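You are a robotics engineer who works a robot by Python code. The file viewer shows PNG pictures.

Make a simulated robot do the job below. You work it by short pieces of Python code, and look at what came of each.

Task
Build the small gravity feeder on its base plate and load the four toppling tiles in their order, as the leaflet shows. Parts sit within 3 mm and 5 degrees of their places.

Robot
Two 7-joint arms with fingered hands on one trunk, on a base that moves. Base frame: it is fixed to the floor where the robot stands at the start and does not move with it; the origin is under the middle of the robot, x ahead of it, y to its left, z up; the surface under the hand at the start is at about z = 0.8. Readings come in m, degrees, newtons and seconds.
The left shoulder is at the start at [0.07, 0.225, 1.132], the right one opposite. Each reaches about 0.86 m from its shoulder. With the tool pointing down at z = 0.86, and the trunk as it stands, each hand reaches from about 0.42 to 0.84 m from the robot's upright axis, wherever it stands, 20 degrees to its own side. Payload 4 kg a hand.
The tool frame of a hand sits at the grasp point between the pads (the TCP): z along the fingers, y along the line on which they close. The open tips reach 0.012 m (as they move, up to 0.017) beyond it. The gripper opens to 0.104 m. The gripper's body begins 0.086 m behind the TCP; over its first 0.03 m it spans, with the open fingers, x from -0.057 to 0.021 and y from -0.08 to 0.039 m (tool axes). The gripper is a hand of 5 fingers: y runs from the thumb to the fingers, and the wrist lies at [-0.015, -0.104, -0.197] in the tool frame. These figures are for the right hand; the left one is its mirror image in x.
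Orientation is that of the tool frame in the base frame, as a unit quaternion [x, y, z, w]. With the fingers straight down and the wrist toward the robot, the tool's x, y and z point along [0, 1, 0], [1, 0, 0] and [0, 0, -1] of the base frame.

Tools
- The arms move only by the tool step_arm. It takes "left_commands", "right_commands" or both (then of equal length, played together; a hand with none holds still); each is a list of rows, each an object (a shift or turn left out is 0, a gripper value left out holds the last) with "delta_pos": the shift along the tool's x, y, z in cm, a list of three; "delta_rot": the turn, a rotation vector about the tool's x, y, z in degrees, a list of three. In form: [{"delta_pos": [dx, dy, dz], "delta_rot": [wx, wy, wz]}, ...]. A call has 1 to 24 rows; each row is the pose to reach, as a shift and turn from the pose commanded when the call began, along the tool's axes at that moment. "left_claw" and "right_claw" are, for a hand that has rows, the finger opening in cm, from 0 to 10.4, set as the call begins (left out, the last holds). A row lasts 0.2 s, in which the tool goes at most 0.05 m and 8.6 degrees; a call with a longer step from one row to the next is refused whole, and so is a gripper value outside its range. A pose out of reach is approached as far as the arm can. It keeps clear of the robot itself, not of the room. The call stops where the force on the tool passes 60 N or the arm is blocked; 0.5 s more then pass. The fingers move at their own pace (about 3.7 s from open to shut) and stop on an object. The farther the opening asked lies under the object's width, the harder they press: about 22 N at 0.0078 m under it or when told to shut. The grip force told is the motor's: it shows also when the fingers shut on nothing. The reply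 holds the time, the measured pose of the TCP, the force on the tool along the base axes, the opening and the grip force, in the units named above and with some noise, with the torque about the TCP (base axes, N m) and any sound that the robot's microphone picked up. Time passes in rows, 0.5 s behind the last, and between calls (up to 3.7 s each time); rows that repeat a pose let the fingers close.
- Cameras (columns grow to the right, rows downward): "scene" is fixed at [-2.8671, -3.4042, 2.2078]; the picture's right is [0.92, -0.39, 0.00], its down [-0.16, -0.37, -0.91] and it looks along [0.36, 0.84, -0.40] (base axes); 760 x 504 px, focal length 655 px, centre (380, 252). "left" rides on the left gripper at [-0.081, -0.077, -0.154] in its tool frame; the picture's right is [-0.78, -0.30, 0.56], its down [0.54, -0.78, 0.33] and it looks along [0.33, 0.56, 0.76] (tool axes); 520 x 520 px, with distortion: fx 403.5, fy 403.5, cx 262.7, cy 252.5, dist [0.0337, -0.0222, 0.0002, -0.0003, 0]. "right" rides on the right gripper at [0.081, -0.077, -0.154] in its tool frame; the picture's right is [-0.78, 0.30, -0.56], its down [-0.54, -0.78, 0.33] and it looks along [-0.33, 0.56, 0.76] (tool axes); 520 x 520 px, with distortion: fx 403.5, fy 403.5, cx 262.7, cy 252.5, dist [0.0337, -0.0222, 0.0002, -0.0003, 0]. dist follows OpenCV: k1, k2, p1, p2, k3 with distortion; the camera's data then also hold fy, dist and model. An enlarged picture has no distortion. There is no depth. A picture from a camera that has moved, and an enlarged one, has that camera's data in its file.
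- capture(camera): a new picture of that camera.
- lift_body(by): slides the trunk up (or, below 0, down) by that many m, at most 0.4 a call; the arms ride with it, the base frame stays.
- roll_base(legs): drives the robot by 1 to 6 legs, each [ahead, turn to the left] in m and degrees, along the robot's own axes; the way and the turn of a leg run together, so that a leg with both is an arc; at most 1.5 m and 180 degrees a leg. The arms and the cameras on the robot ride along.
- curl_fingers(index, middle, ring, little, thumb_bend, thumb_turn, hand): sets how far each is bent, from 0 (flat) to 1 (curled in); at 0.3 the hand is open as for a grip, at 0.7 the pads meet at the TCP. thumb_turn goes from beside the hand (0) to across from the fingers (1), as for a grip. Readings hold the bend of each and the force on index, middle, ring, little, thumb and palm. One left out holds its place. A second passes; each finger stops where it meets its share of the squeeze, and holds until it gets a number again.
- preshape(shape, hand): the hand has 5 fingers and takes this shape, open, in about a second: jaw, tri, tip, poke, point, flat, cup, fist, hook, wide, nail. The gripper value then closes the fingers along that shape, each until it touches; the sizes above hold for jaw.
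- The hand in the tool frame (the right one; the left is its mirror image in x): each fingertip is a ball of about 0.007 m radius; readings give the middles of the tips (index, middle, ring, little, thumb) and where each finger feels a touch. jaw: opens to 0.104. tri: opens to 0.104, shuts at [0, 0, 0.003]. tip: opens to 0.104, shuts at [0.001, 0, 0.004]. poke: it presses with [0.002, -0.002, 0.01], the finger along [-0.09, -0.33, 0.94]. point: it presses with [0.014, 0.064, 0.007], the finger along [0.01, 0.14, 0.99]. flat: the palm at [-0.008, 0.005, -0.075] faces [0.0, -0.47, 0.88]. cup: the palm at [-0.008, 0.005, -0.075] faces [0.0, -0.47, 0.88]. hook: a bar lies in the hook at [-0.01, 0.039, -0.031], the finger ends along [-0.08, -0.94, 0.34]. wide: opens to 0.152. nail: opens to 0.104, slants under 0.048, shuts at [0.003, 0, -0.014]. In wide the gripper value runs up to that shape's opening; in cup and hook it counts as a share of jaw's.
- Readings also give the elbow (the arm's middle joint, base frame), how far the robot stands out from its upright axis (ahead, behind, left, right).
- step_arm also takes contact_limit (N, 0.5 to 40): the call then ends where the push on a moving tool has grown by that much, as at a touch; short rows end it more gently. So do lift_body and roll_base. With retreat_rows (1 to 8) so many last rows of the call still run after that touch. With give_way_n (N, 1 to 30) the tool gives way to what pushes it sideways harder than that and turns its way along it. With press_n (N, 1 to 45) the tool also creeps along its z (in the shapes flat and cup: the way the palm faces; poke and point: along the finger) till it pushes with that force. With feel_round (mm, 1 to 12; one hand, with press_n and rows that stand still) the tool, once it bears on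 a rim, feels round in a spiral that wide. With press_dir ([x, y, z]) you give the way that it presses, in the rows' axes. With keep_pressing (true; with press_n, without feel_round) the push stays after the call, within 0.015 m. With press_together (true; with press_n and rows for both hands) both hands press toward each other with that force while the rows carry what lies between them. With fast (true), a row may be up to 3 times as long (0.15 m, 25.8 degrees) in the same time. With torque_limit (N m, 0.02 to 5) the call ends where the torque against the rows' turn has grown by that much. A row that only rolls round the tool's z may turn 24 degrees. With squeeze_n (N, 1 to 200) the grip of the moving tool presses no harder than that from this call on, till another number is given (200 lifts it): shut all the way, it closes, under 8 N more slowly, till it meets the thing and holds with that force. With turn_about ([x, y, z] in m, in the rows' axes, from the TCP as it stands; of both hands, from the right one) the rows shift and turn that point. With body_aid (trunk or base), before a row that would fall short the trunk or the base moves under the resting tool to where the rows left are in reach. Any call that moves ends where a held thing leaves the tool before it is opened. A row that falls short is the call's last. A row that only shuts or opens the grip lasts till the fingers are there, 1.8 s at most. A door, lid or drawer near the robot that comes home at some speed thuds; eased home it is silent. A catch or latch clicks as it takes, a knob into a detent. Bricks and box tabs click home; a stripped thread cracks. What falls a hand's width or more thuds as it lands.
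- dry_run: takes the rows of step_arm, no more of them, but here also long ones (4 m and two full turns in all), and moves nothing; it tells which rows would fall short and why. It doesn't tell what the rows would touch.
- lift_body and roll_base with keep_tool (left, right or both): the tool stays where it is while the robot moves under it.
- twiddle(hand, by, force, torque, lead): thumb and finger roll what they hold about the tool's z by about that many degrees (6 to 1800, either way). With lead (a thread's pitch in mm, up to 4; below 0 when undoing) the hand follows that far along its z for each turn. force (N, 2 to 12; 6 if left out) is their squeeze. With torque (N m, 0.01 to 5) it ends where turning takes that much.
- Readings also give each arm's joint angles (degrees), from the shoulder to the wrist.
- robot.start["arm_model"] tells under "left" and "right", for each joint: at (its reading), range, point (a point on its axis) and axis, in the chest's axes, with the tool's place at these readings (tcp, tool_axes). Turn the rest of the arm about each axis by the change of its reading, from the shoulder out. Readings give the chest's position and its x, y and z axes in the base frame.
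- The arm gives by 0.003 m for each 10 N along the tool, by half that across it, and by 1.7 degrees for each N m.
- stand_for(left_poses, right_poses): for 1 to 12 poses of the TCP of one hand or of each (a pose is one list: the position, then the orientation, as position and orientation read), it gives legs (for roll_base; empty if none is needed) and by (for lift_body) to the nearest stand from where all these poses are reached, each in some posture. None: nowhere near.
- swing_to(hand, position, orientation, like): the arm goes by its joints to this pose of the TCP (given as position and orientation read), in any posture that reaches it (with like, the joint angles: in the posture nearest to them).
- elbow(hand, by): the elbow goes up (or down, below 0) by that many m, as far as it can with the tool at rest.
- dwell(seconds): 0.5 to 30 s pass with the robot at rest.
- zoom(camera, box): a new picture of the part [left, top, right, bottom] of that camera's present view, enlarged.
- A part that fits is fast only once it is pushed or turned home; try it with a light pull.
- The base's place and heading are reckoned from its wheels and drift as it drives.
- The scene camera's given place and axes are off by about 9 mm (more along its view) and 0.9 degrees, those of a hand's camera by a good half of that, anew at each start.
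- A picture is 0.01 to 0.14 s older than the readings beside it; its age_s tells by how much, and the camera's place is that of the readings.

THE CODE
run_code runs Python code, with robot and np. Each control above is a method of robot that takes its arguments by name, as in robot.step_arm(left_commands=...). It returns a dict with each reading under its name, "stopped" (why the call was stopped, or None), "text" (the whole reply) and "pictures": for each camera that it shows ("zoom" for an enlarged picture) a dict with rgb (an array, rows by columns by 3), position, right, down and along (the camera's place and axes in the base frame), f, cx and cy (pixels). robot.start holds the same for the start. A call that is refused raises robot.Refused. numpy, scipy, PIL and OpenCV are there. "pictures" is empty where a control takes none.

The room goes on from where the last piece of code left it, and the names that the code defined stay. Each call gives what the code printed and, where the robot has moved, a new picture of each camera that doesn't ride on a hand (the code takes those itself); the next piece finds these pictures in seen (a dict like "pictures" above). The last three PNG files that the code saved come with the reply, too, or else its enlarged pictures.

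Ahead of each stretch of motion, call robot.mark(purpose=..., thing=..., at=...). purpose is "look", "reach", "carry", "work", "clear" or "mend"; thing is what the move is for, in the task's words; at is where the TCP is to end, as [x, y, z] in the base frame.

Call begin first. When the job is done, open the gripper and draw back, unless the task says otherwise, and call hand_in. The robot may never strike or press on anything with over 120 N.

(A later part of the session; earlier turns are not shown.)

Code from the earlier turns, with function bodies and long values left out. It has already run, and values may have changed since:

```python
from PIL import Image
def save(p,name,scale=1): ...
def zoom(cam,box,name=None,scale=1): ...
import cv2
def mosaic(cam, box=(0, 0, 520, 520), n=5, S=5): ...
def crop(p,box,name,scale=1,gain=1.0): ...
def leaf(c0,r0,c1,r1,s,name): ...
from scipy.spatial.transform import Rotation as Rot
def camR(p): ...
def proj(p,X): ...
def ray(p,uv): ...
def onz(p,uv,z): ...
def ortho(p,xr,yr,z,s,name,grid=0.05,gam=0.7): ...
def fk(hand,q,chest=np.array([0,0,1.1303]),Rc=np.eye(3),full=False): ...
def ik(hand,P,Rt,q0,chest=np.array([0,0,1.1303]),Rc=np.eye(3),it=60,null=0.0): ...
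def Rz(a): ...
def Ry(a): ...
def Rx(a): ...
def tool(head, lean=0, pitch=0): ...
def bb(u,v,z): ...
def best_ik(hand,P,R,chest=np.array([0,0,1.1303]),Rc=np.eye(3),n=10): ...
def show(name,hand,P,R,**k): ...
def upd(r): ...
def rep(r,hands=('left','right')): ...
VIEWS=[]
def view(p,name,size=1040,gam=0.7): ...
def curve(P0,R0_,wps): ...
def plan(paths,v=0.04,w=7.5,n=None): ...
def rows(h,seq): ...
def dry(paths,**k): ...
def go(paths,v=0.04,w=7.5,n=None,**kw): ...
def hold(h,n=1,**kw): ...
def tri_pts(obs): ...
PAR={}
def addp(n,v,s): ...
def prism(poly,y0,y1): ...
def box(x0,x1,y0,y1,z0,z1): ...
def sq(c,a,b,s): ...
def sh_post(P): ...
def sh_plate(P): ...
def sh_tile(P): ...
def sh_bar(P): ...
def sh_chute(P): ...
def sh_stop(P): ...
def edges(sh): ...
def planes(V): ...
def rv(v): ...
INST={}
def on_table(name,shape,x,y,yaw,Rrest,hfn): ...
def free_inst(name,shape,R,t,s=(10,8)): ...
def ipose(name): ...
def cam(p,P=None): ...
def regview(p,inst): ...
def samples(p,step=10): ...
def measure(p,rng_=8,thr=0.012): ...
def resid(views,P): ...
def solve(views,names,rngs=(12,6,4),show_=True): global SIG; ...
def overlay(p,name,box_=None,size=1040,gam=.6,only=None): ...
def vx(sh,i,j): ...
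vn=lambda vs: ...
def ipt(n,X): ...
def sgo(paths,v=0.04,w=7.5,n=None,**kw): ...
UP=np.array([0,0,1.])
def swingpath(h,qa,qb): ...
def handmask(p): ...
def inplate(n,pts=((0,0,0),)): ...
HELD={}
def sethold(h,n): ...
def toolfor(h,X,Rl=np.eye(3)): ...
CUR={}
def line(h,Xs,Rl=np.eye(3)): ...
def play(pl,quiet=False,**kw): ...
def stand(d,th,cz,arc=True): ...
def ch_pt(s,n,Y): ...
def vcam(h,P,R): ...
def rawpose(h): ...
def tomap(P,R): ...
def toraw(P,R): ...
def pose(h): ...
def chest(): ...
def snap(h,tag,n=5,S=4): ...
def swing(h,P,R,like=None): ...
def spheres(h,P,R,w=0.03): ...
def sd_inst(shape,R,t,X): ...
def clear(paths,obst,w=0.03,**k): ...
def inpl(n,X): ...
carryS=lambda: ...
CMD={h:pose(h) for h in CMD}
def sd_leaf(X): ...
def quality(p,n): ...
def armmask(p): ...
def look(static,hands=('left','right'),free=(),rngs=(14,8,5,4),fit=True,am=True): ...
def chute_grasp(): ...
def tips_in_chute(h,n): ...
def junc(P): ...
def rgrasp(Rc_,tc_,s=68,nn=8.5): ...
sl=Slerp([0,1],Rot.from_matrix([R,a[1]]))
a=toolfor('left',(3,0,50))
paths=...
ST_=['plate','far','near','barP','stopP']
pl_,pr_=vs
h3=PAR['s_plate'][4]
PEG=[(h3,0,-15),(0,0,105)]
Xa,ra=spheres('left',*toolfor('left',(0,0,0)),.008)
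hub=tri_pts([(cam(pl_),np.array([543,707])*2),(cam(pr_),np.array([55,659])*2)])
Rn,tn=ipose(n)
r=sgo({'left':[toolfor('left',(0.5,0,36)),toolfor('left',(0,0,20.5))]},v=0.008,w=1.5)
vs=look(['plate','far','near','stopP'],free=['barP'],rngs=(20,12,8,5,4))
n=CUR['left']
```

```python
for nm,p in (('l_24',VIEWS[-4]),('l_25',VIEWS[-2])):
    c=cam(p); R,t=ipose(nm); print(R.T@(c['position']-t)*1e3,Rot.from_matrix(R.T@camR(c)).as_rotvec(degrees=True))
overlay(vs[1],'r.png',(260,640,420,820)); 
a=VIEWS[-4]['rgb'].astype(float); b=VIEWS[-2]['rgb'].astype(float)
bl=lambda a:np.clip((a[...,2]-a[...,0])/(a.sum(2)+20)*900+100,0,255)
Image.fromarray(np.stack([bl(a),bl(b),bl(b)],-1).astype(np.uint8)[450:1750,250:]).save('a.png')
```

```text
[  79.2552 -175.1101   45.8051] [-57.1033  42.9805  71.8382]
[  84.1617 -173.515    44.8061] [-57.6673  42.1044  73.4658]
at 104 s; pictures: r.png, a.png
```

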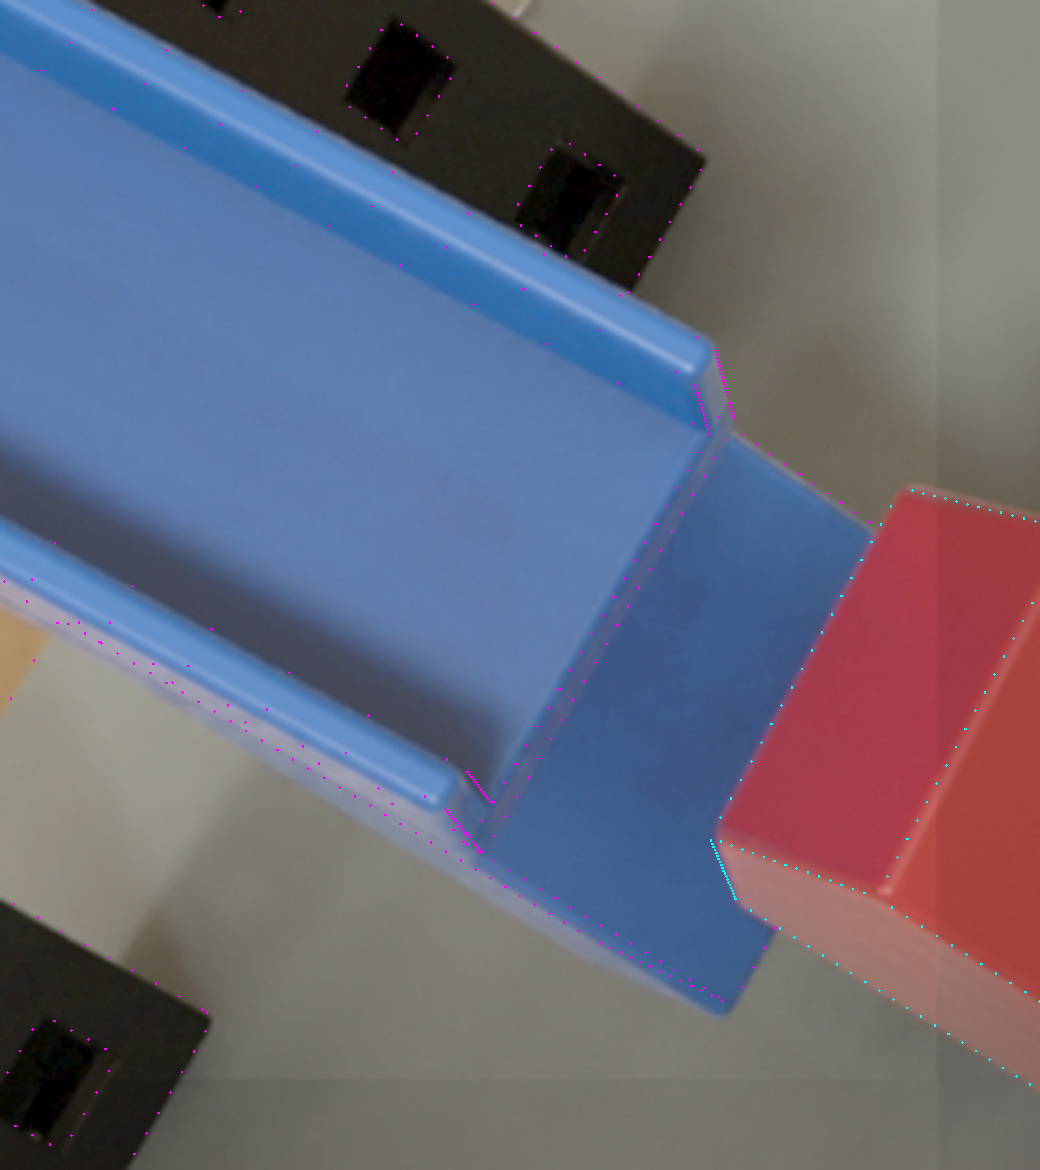

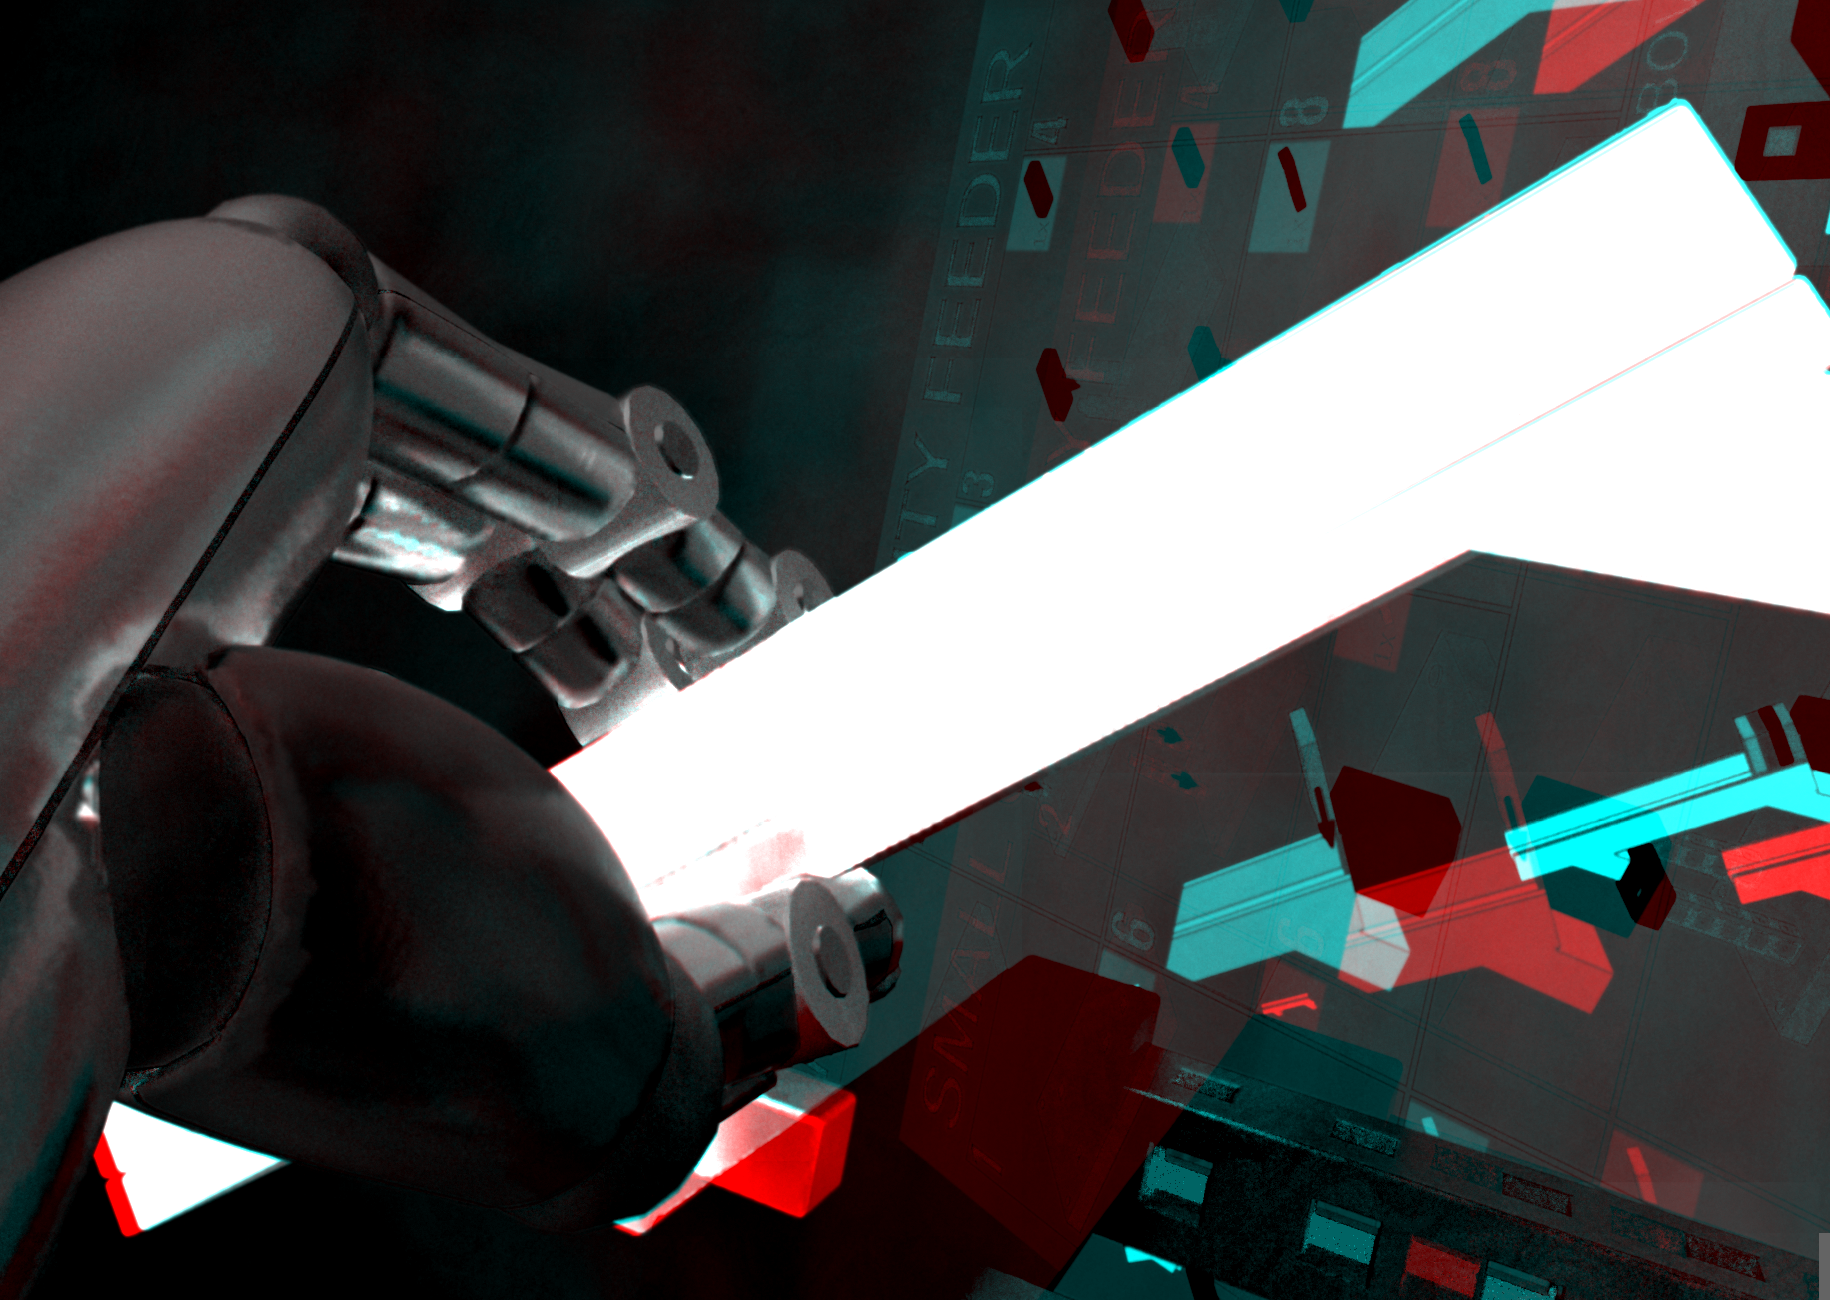

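```python
_samples=samples
def samples(p,step=10):
    out=_samples(p,step)
    for n in list(out):
        if p.get('sil') and INST[n][0] is sh_chute:
            R,t=ipose(n); m=np.zeros(p['rgb'].shape[:2],np.uint8); c=cam(p)
            for V in sh_chute(PAR)[0]: cv2.fillConvexPoly(m,(cv2.convexHull(proj(c,V*1e-3@R.T+t).astype(np.float32))*16).astype(np.int32),1,shift=4)
            I,T,uv,tg=out[n]; nr=np.c_[-tg[:,1],tg[:,0]]
            g=lambda q:m[np.clip(q[:,1].round().astype(int),0,len(m)-1),np.clip(q[:,0].round().astype(int),0,len(m)-1)]
            ok=(g(uv+2*nr)==0)|(g(uv-2*nr)==0)
            if ok.any(): out[n]=(I[ok],T[ok],uv[ok],tg[ok])
            else: del out[n]
    return out
pl_,pr_=vs; pr_['sil']=True
pr_['pts']=[(n,vx(sh_chute,3,1),(371.6,796.2)),(n,vx(sh_chute,1,1),(327.5,764.7)),(n,vx(sh_chute,2,5),(369.6,692.6)),(n,vx(sh_chute,3,0),(351.6,788.3))]*12
solve(vs,[n],rngs=(8,6),show_=False); pr_['pts']=[]; inplate(n,PEG)
solve(vs,[n,'barP']+vn(vs),rngs=(5,4,4)); inplate(n,PEG); inplate('barP',[(0,0,20)]); sethold('left',n)
overlay(pr_,'r.png',(260,640,420,820),800); overlay(pr_,'a.png',(0,470,300,770),900)
```

```text
l_25 rot [-0.76 -0.3  -0.97] [array([92.94, -1.25,  4.9 ]), array([  0.49,   1.9 , 124.4 ])]
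l_25 [ 1.46 -1.88 -1.03 -0.21  0.32 -1.36] +- [0.28 0.17 0.07 0.08 0.12 0.16]
barP [0.81 0.16 0.42 0.16 0.03 0.44] +- [0.18 0.07 0.07 0.17 0.1  0.08]
v58 [ 0.23  0.29 -1.05 -0.03  0.1   0.09] +- [0.14 0.12 0.13 0.05 0.04 0.04]
v59 [-0.47  0.38 -0.23 -0.01 -0.03 -0.04] +- [0.24 0.22 0.29 0.04 0.04 0.03]
l_25 rot [-0.21 -0.32 -1.36] [array([93.05, -0.15,  4.98]), array([  0.57,   2.48, 124.47])]
barP rot [-0.09  0.14  0.44] [array([ -0.42,   0.71, 120.42])]
at 104 s; pictures: r.png, a.png
```

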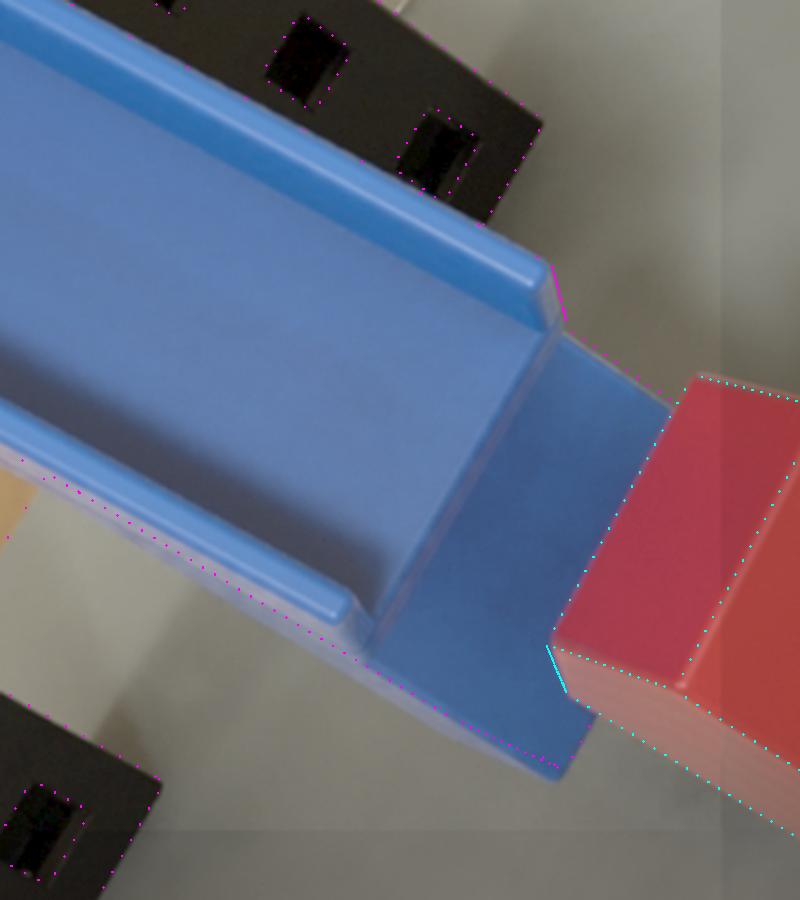

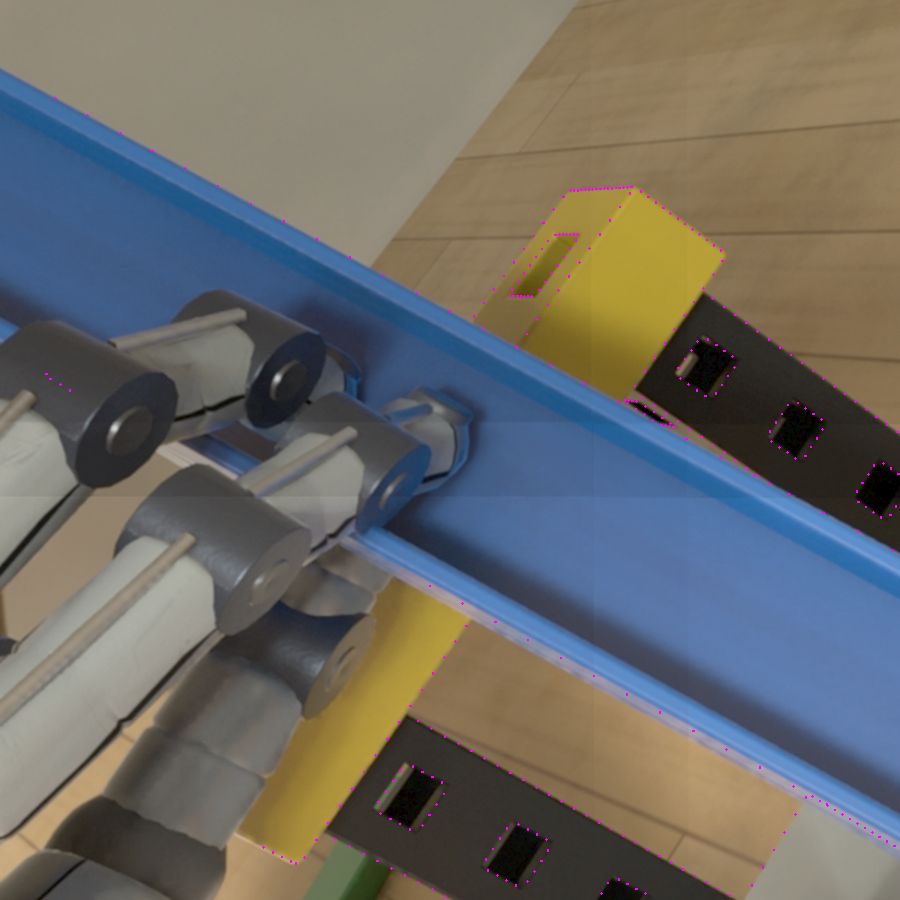

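```python
_samples2=samples
def samples(p,step=10):
    out=_samples2(p,step)
    for n in list(out):
        if p.get('sil') and INST[n][0] is sh_chute:
            E=edges(sh_chute(PAR)); I,T,uv,tg=out[n]; ok=E[I][:,:,1].max(1)>-.01
            out[n]=(I[ok],T[ok],uv[ok],tg[ok])
    return out
pr_['pts']=[(n,vx(sh_chute,3,1),(371.6,796.2)),(n,vx(sh_chute,1,1),(327.5,764.7)),(n,vx(sh_chute,2,5),(369.6,692.6)),(n,vx(sh_chute,3,0),(351.6,788.3))]*8
solve(vs,[n],rngs=(8,6,4)); inplate(n,PEG); sethold('left',n)
pr_['sil']=False; overlay(pr_,'r.png',(160,600,420,820),1040); pr_['sil']=True; overlay(pl_,'l.png',(150,250,1040,900),1300)
```

```text
l_25 [ 0.14 -1.14 -1.12  0.01  0.79 -0.97] +- [0.33 0.2  0.07 0.07 0.13 0.17]
l_25 rot [-0.73 -0.3  -0.97] [array([92.9 , -1.16,  4.87]), array([  0.45,   1.92, 124.37])]
at 104 s; pictures: r.png, l.png
```

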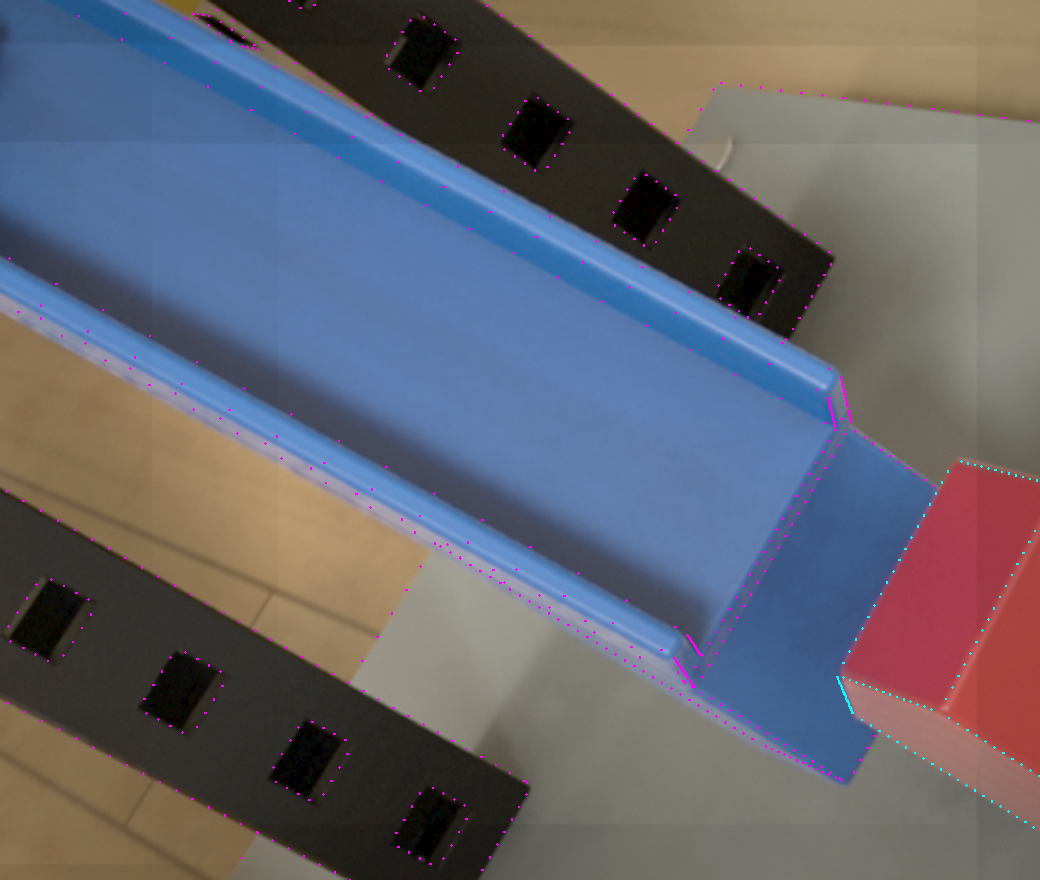

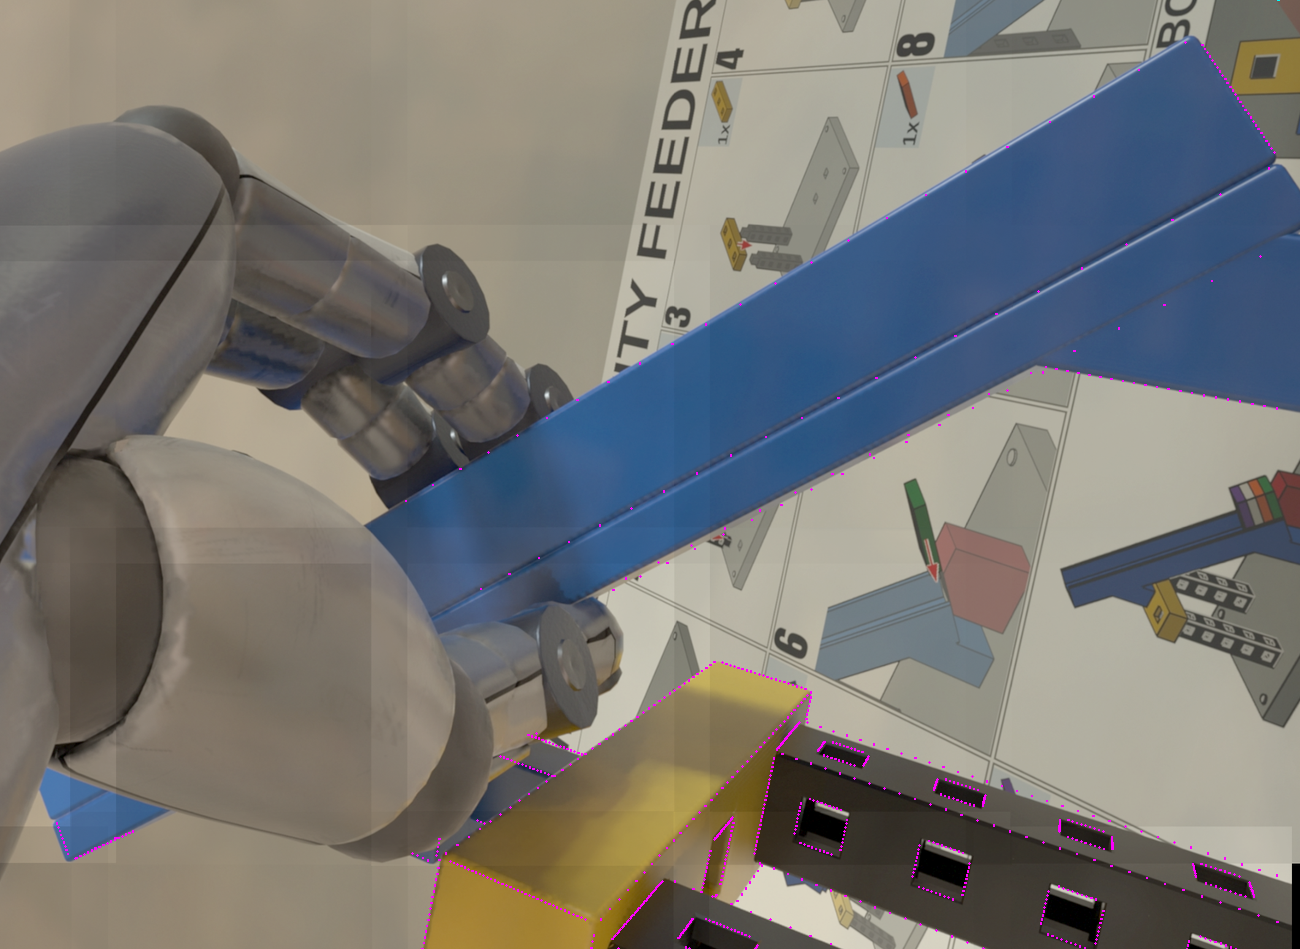

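```python
def look_chute():
    vs=look(['plate','far','near','stopP'],free=['barP'],fit=False); n=CUR['left']; vs[1]['sil']=True
    solve(vs,[n,'barP']+vn(vs),rngs=(16,10,6,4),show_=False); sethold('left',n)
    inplate(n,PEG); inplate('barP',[(0,0,20)]); print(quality(vs[0],n),quality(vs[1],n))
    vs[1]['sil']=False; overlay(vs[1],'r.png',(160,600,420,820),1040); vs[1]['sil']=True; overlay(vs[0],'l.png',(150,250,1040,900),1200)
    return vs
RT=Rx(-.2)
r=play(line('left',[(0.3,0,18.5),(-.1,0,16.5)],RT)); print(r.get('left_touch'))
vs=look_chute()
```

```text
left err mm [1.5 0.3 1.3] deg [-0.06 -0.21  0.02] mean F None 
t 104.7 stopped: None
  left joints allow a turn about the tool's z of: [120.0, -140.0]
  robot x, y, heading: [0.1837, -0.0306, -19.7]
  chest position: [0.1876, -0.0334, 1.2791]
   left position [0.5526, -0.1112, 0.951];   left force [-0.1, -0.5, -1.3];   left wrist_torque [0.02, 0.0, -0.02];   left width 0.0127;   left grip_force 21.9;   left finger forces [7.0, 9.1, 0.0, 0.0, 15.7, 0.0];   left joint angles [21.1, 33.1, -99.0, 116.1, -86.4, -83.4, 52.5];   left elbow [0.4804, 0.2758, 1.0116];
[[-0.0087, 0.0159, -0.014], [0.014, 0.0059, 0.0078], None, None, [0.0011, -0.0077, -0.0014]]
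l_26 rot [-0.34  0.81 -0.39] [array([90.63, -0.82,  0.63]), array([  0.5 ,   0.5 , 121.92])]
barP rot [0.01 0.42 0.33] [array([ -0.1 ,   0.55, 120.43])]
0.8373493975903614 0.9791666666666666
at 105 s; pictures: scene, r.png, l.png
```

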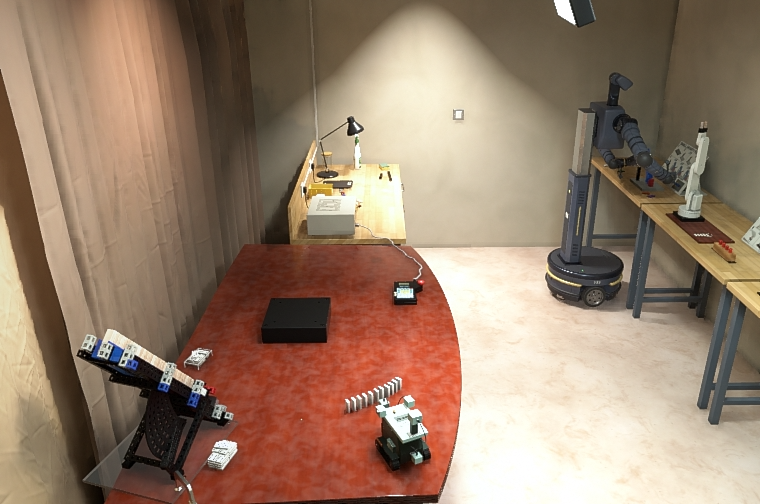

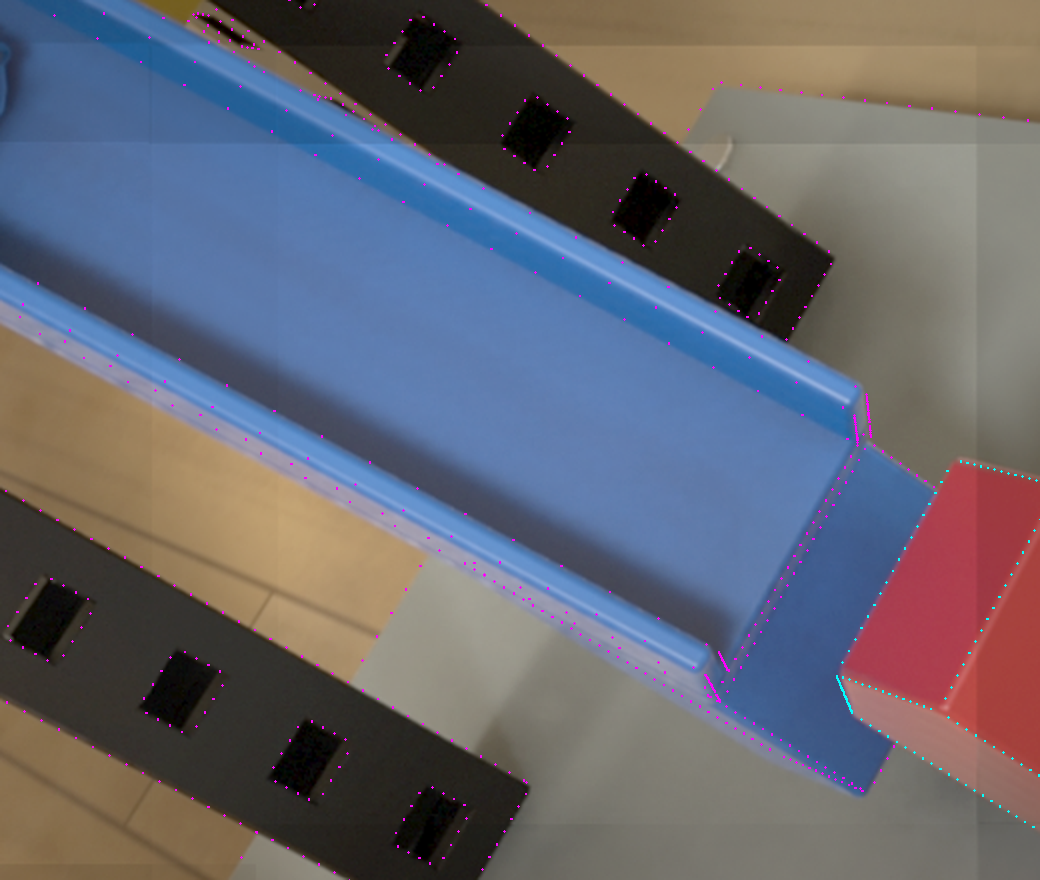

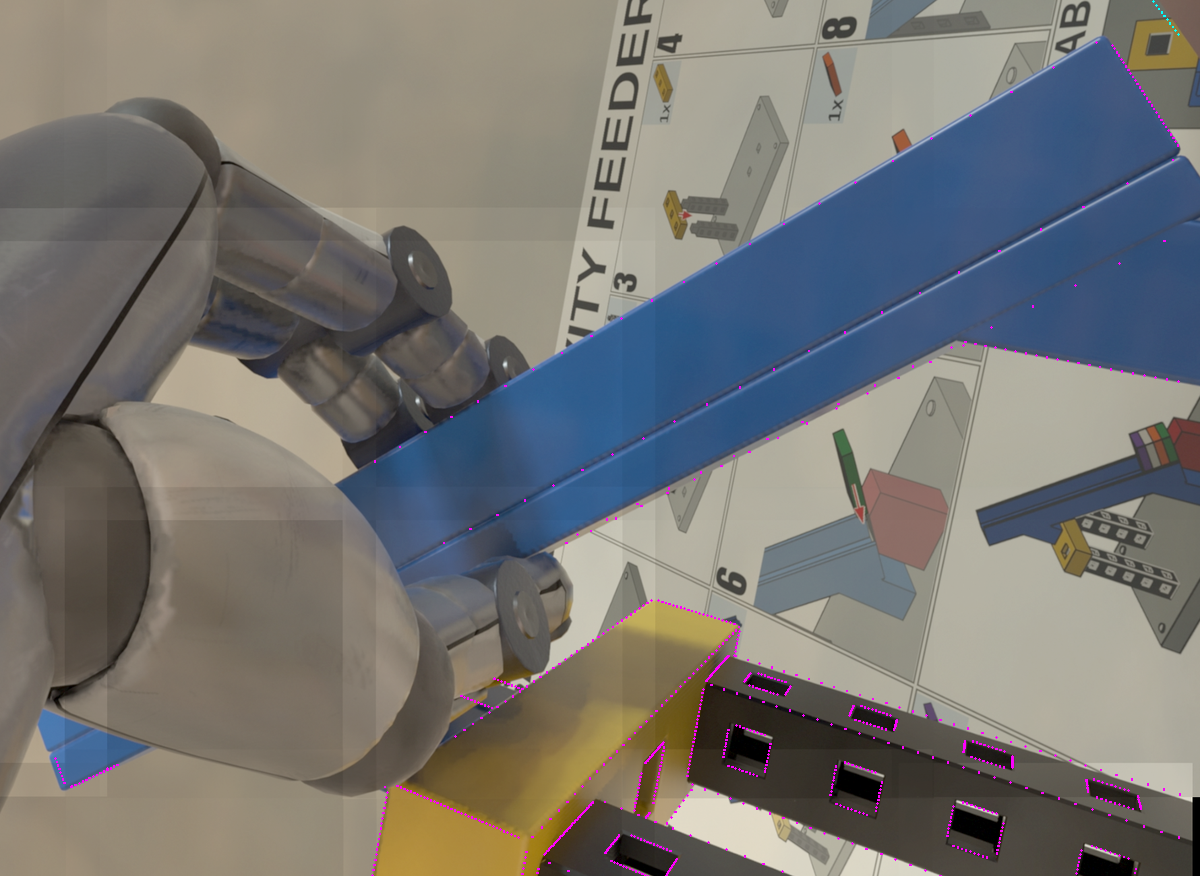

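```python
z0=pose('left')[0][2]
r=play(line('left',[(-.1,.15,z) for z in [16.2,15.6,14.7,13.6,12,10,7.5,5,3,1.3,0,-1]],Rx(-.15)@Ry(.1)),contact_limit=3.5)
print('sunk',(z0-pose('left')[0][2])*1e3, r.get('left_touch'))
if r['bad']:
    P,R=CMD['left']; CMD['left']=(P-np.array([1.4,.3,1.3])*1e-3,R)
vs=look_chute()
```

```text
left err mm [ 0.5 -0.9  1.7] deg [ 0.14 -0.15  0.08] mean F None 
t 107.5 stopped: None
  left joints allow a turn about the tool's z of: [190.0, -140.0]
  robot x, y, heading: [0.1837, -0.0306, -19.7]
  chest position: [0.1872, -0.0335, 1.2789]
   left position [0.5519, -0.112, 0.9339];   left force [0.8, -0.3, 2.7];   left wrist_torque [0.0, -0.03, 0.05];   left width 0.0123;   left grip_force 22.3;   left finger forces [8.6, 10.4, 0.0, 0.0, 15.8, 0.0];   left joint angles [21.0, 32.1, -99.7, 112.5, -87.1, -84.7, 55.6];   left elbow [0.4774, 0.2708, 1.0076];
sunk 17.100000000000005 [[-0.0106, 0.0156, -0.0139], [0.0133, 0.0072, 0.0075], None, None, [0.0016, -0.0068, -0.0022]]
l_27 rot [-0.41  0.1   0.78] [array([ 90.69,   0.12, -15.23]), array([ -0.94,  -0.27, 104.93])]
barP rot [0.09 0.13 0.7 ] [array([ -0.15,  -0.02, 120.46])]
0.8707865168539326 0.9487179487179487
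at 107 s; pictures: scene, r.png, l.png
```

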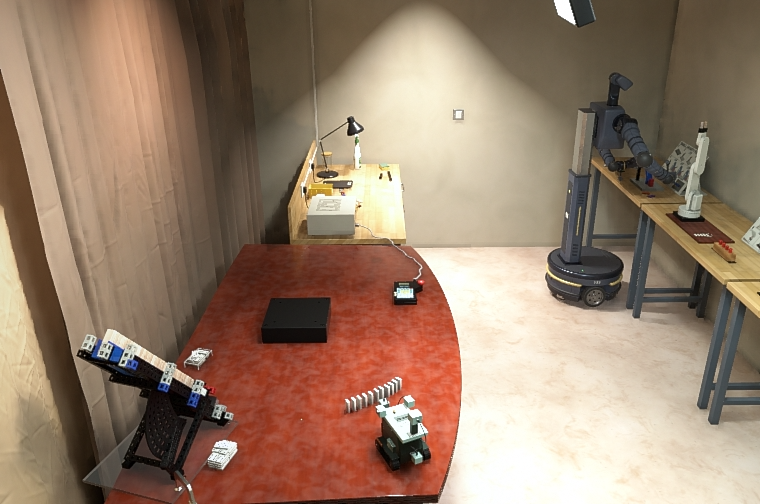

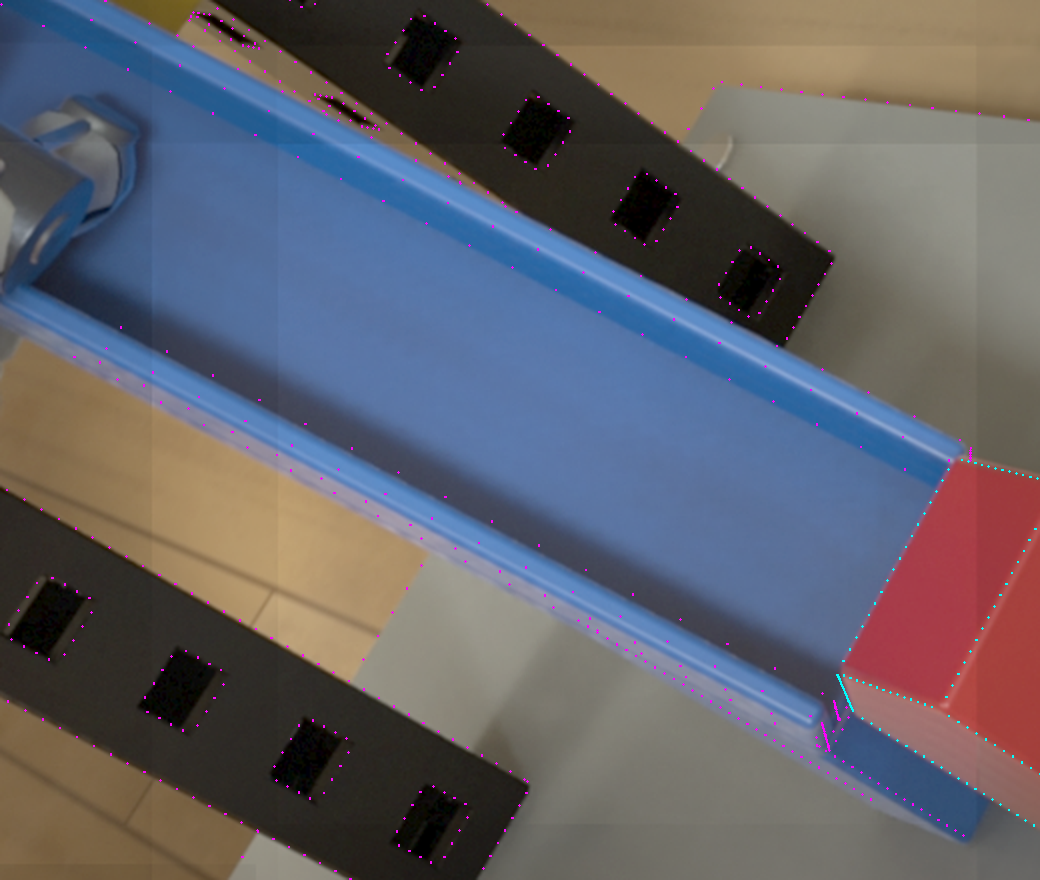

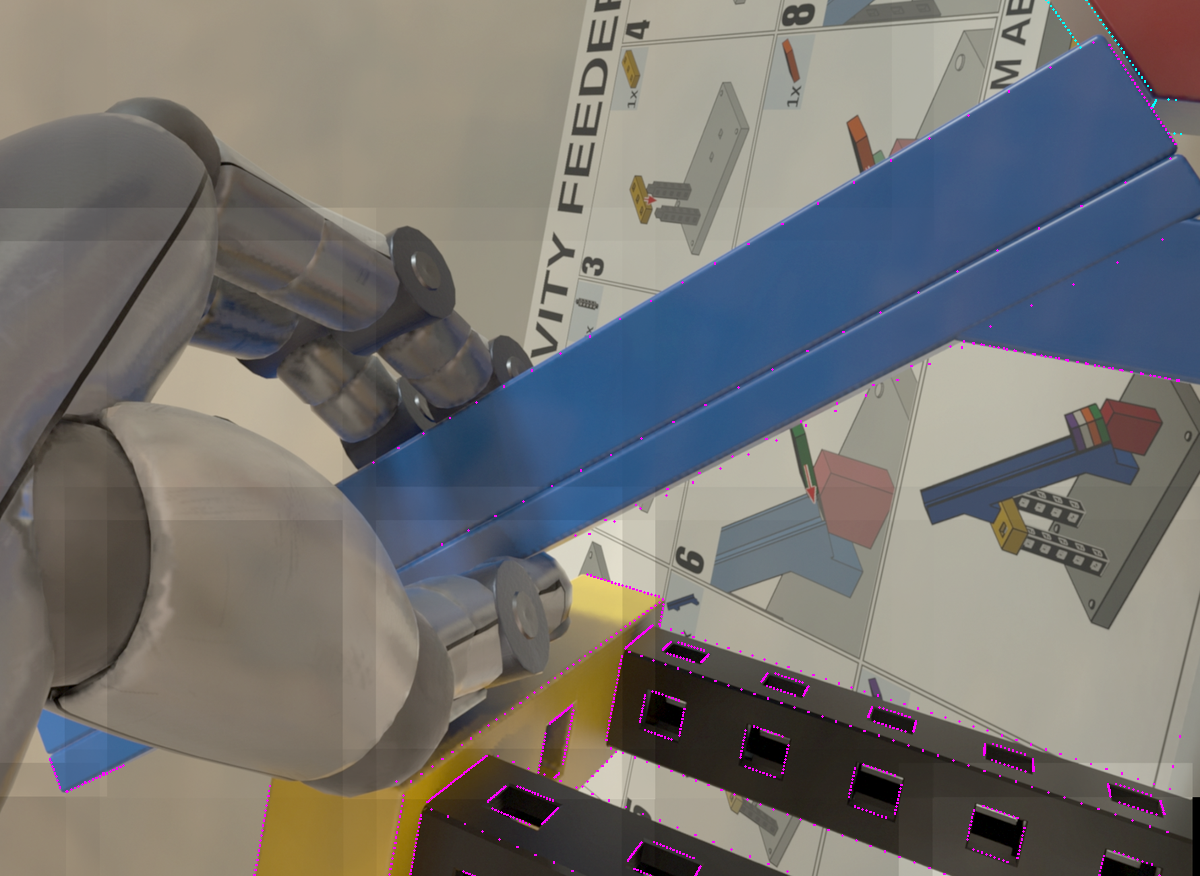

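```python
Rp,tp=ipose('plate'); free_inst('chuteP',sh_chute,Rp,tp,(0.5,.4)); HELD.clear()
a_=np.radians(50); DD=Rp@np.array([-np.cos(a_),0,np.sin(a_)]); NN=Rp@np.array([np.sin(a_),0,np.cos(a_)]); YY=Rp[:,1]
P,R=CMD['left']
robot.mark(purpose='clear',thing='the blue chute',at=(P-DD*.025+NN*.012-YY*.05).tolist())
r=play({'left':[(P+UP*.0007-DD*s*1e-3,R) for s in (0,0,0,1,4,8,11)]},left_claw=2.1); print(r.get('left_touch')); print(tips_in_chute('left','chuteP'))
view(robot.capture(camera='left')['pictures']['left'],'l.png',800); zoom('right',[0,230,250,480],'r.png',1.6)
```

```text
left err mm [1.  0.5 0.9] deg [ 0.38 -0.12  0.12] mean F None 
t 110.0 stopped: None
  left joints allow a turn about the tool's z of: [130.0, -130.0]
  robot x, y, heading: [0.1837, -0.0306, -19.7]
  chest position: [0.1875, -0.0334, 1.2789]
   left position [0.5496, -0.1171, 0.9254];   left force [1.0, 0.0, -0.5];   left wrist_torque [-0.02, 0.0, 0.03];   left width 0.0219;   left grip_force 0.1;   left finger forces [0.0, 0.0, 0.0, 0.1, 0.1, 0.0];   left joint angles [20.4, 30.5, -99.7, 110.2, -87.3, -84.7, 56.2];   left elbow [0.477, 0.2618, 1.0029];
None
[[ 93.2  12.6   5.2]
 [111.3  11.4   3.8]
 [100.4 -20.1  -9.8]]
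at 110 s; pictures: scene, l.png, r.png
```

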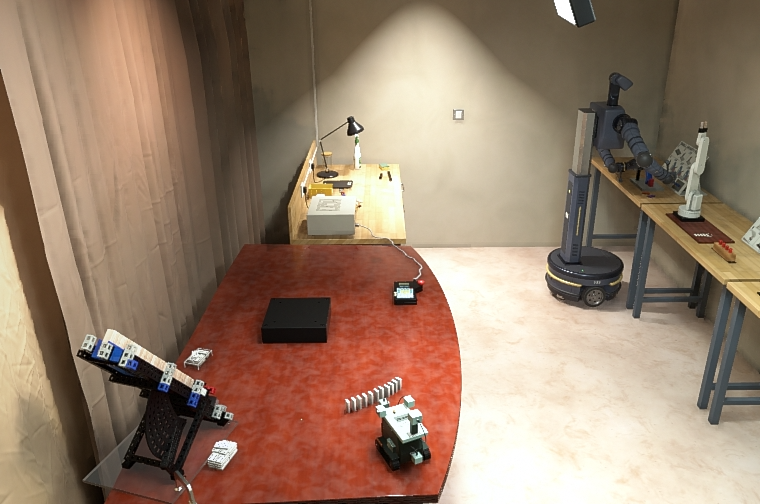

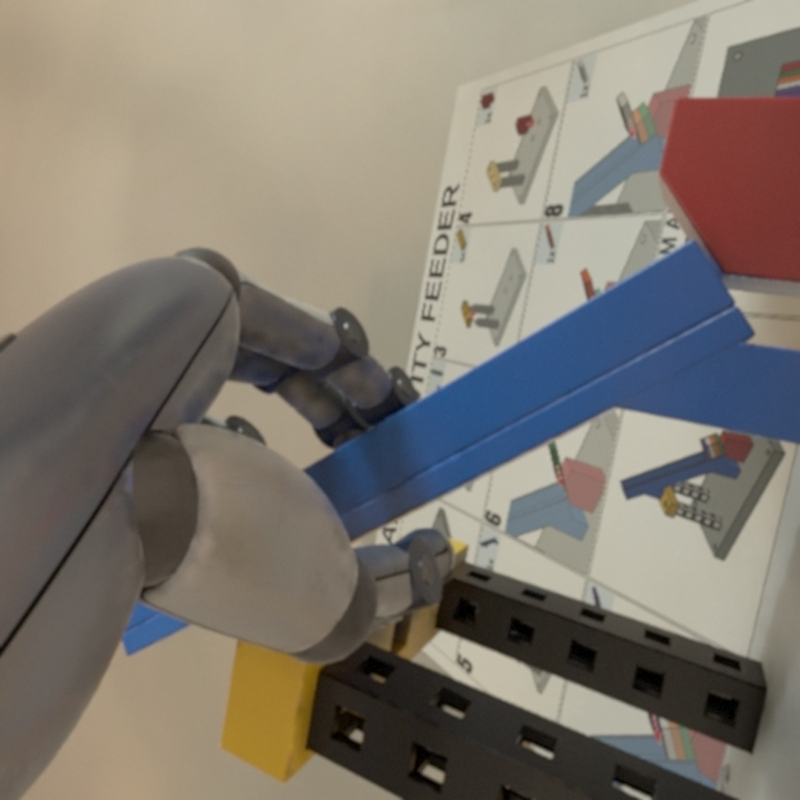

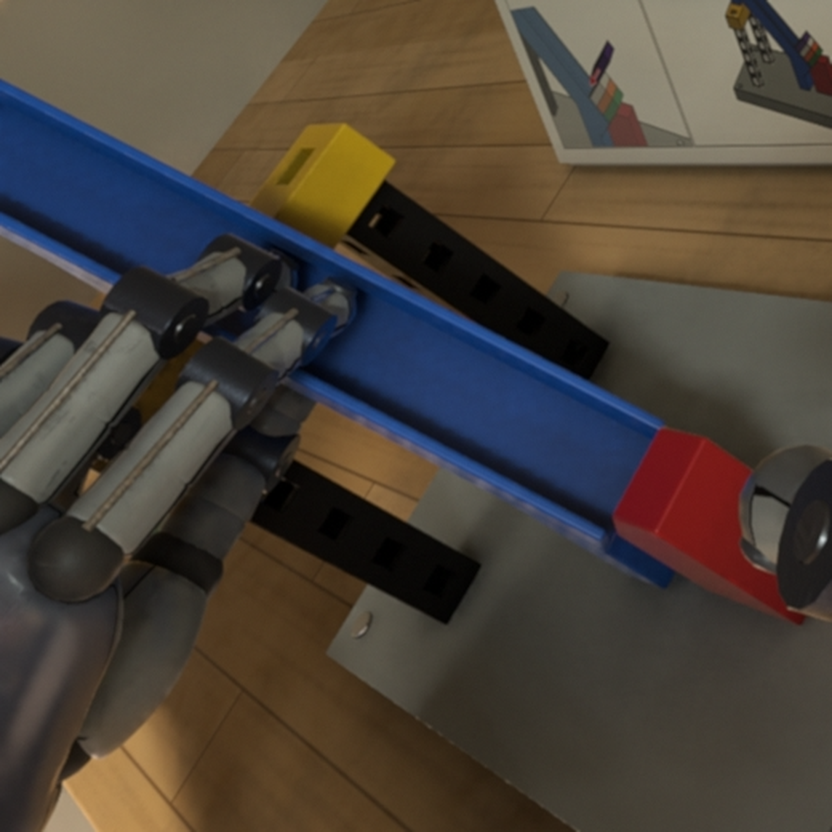

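```python
P,R=CMD['left']
seq=[(P+(-DD*s+NN*n_-YY*y)*1e-3,R) for s,n_,y in [(3,1.5,3),(6,3.5,5),(9,6,7),(11,9,10),(12,13,17),(12,17,30),(12,20,46),(12,22,58)]]
r=play({'left':seq},left_claw=4.6); print(r.get('left_touch')); print(tips_in_chute('left','chuteP'))
ST_=['plate','far','near','barP','stopP','chuteP']
vs=look(['plate'],free=ST_[1:])
for n_,pt in (('far',(0,0,50)),('near',(0,0,50)),('barP',(0,0,0)),('stopP',(0,0,0))): inplate(n_,[pt])
inplate('chuteP',PEG)
overlay(vs[0],'l.png',size=900); overlay(vs[1],'r.png',(0,400,550,950),900)
```

```text
left err mm [-0.3  0.8  1.6] deg [ 0.32 -0.09  0.03] mean F None 
t 112.0 stopped: None
  left joints allow a turn about the tool's z of: [80.0, -120.0]
  robot x, y, heading: [0.1837, -0.0306, -19.7]
  chest position: [0.1871, -0.0329, 1.2785]
   left position [0.4853, -0.1162, 0.9311];   left force [-0.5, -0.6, -0.7];   left wrist_torque [0.0, 0.01, 0.0];   left width 0.0461;   left grip_force 0.0;   left finger forces [0.0, 0.1, 0.1, 0.0, 0.0, 0.0];   left joint angles [14.9, 26.8, -103.6, 111.1, -93.0, -89.4, 50.7];   left elbow [0.4411, 0.2564, 0.9855];
None
[[ 82.5  47.2 -49.5]
 [101.5  46.  -49.7]
 [ 88.2  -9.8 -73. ]]
view corr [array([-0.08, -0.02, -0.1 , -0.06,  0.1 , -0.03]), array([-0.26,  0.3 , -0.34,  0.04,  0.05, -0.07])]
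far rot [-0.4  -0.16  1.25] [array([-0.59, 40.19, 50.04])]
near rot [-0.25 -0.32  1.24] [array([ -0.29, -39.88,  50.37])]
barP rot [-0.18 -0.05  0.07] [array([ -0.67,   0.2 , 100.47])]
stopP rot [-0.73  0.16 -0.18] [array([136.35,  -0.29,   0.  ])]
chuteP rot [-0.29 -0.27  0.16] [array([ 91.63,   0.07, -14.92]), array([ -0.78,   0.42, 104.65])]
at 112 s; pictures: scene, l.png, r.png
```

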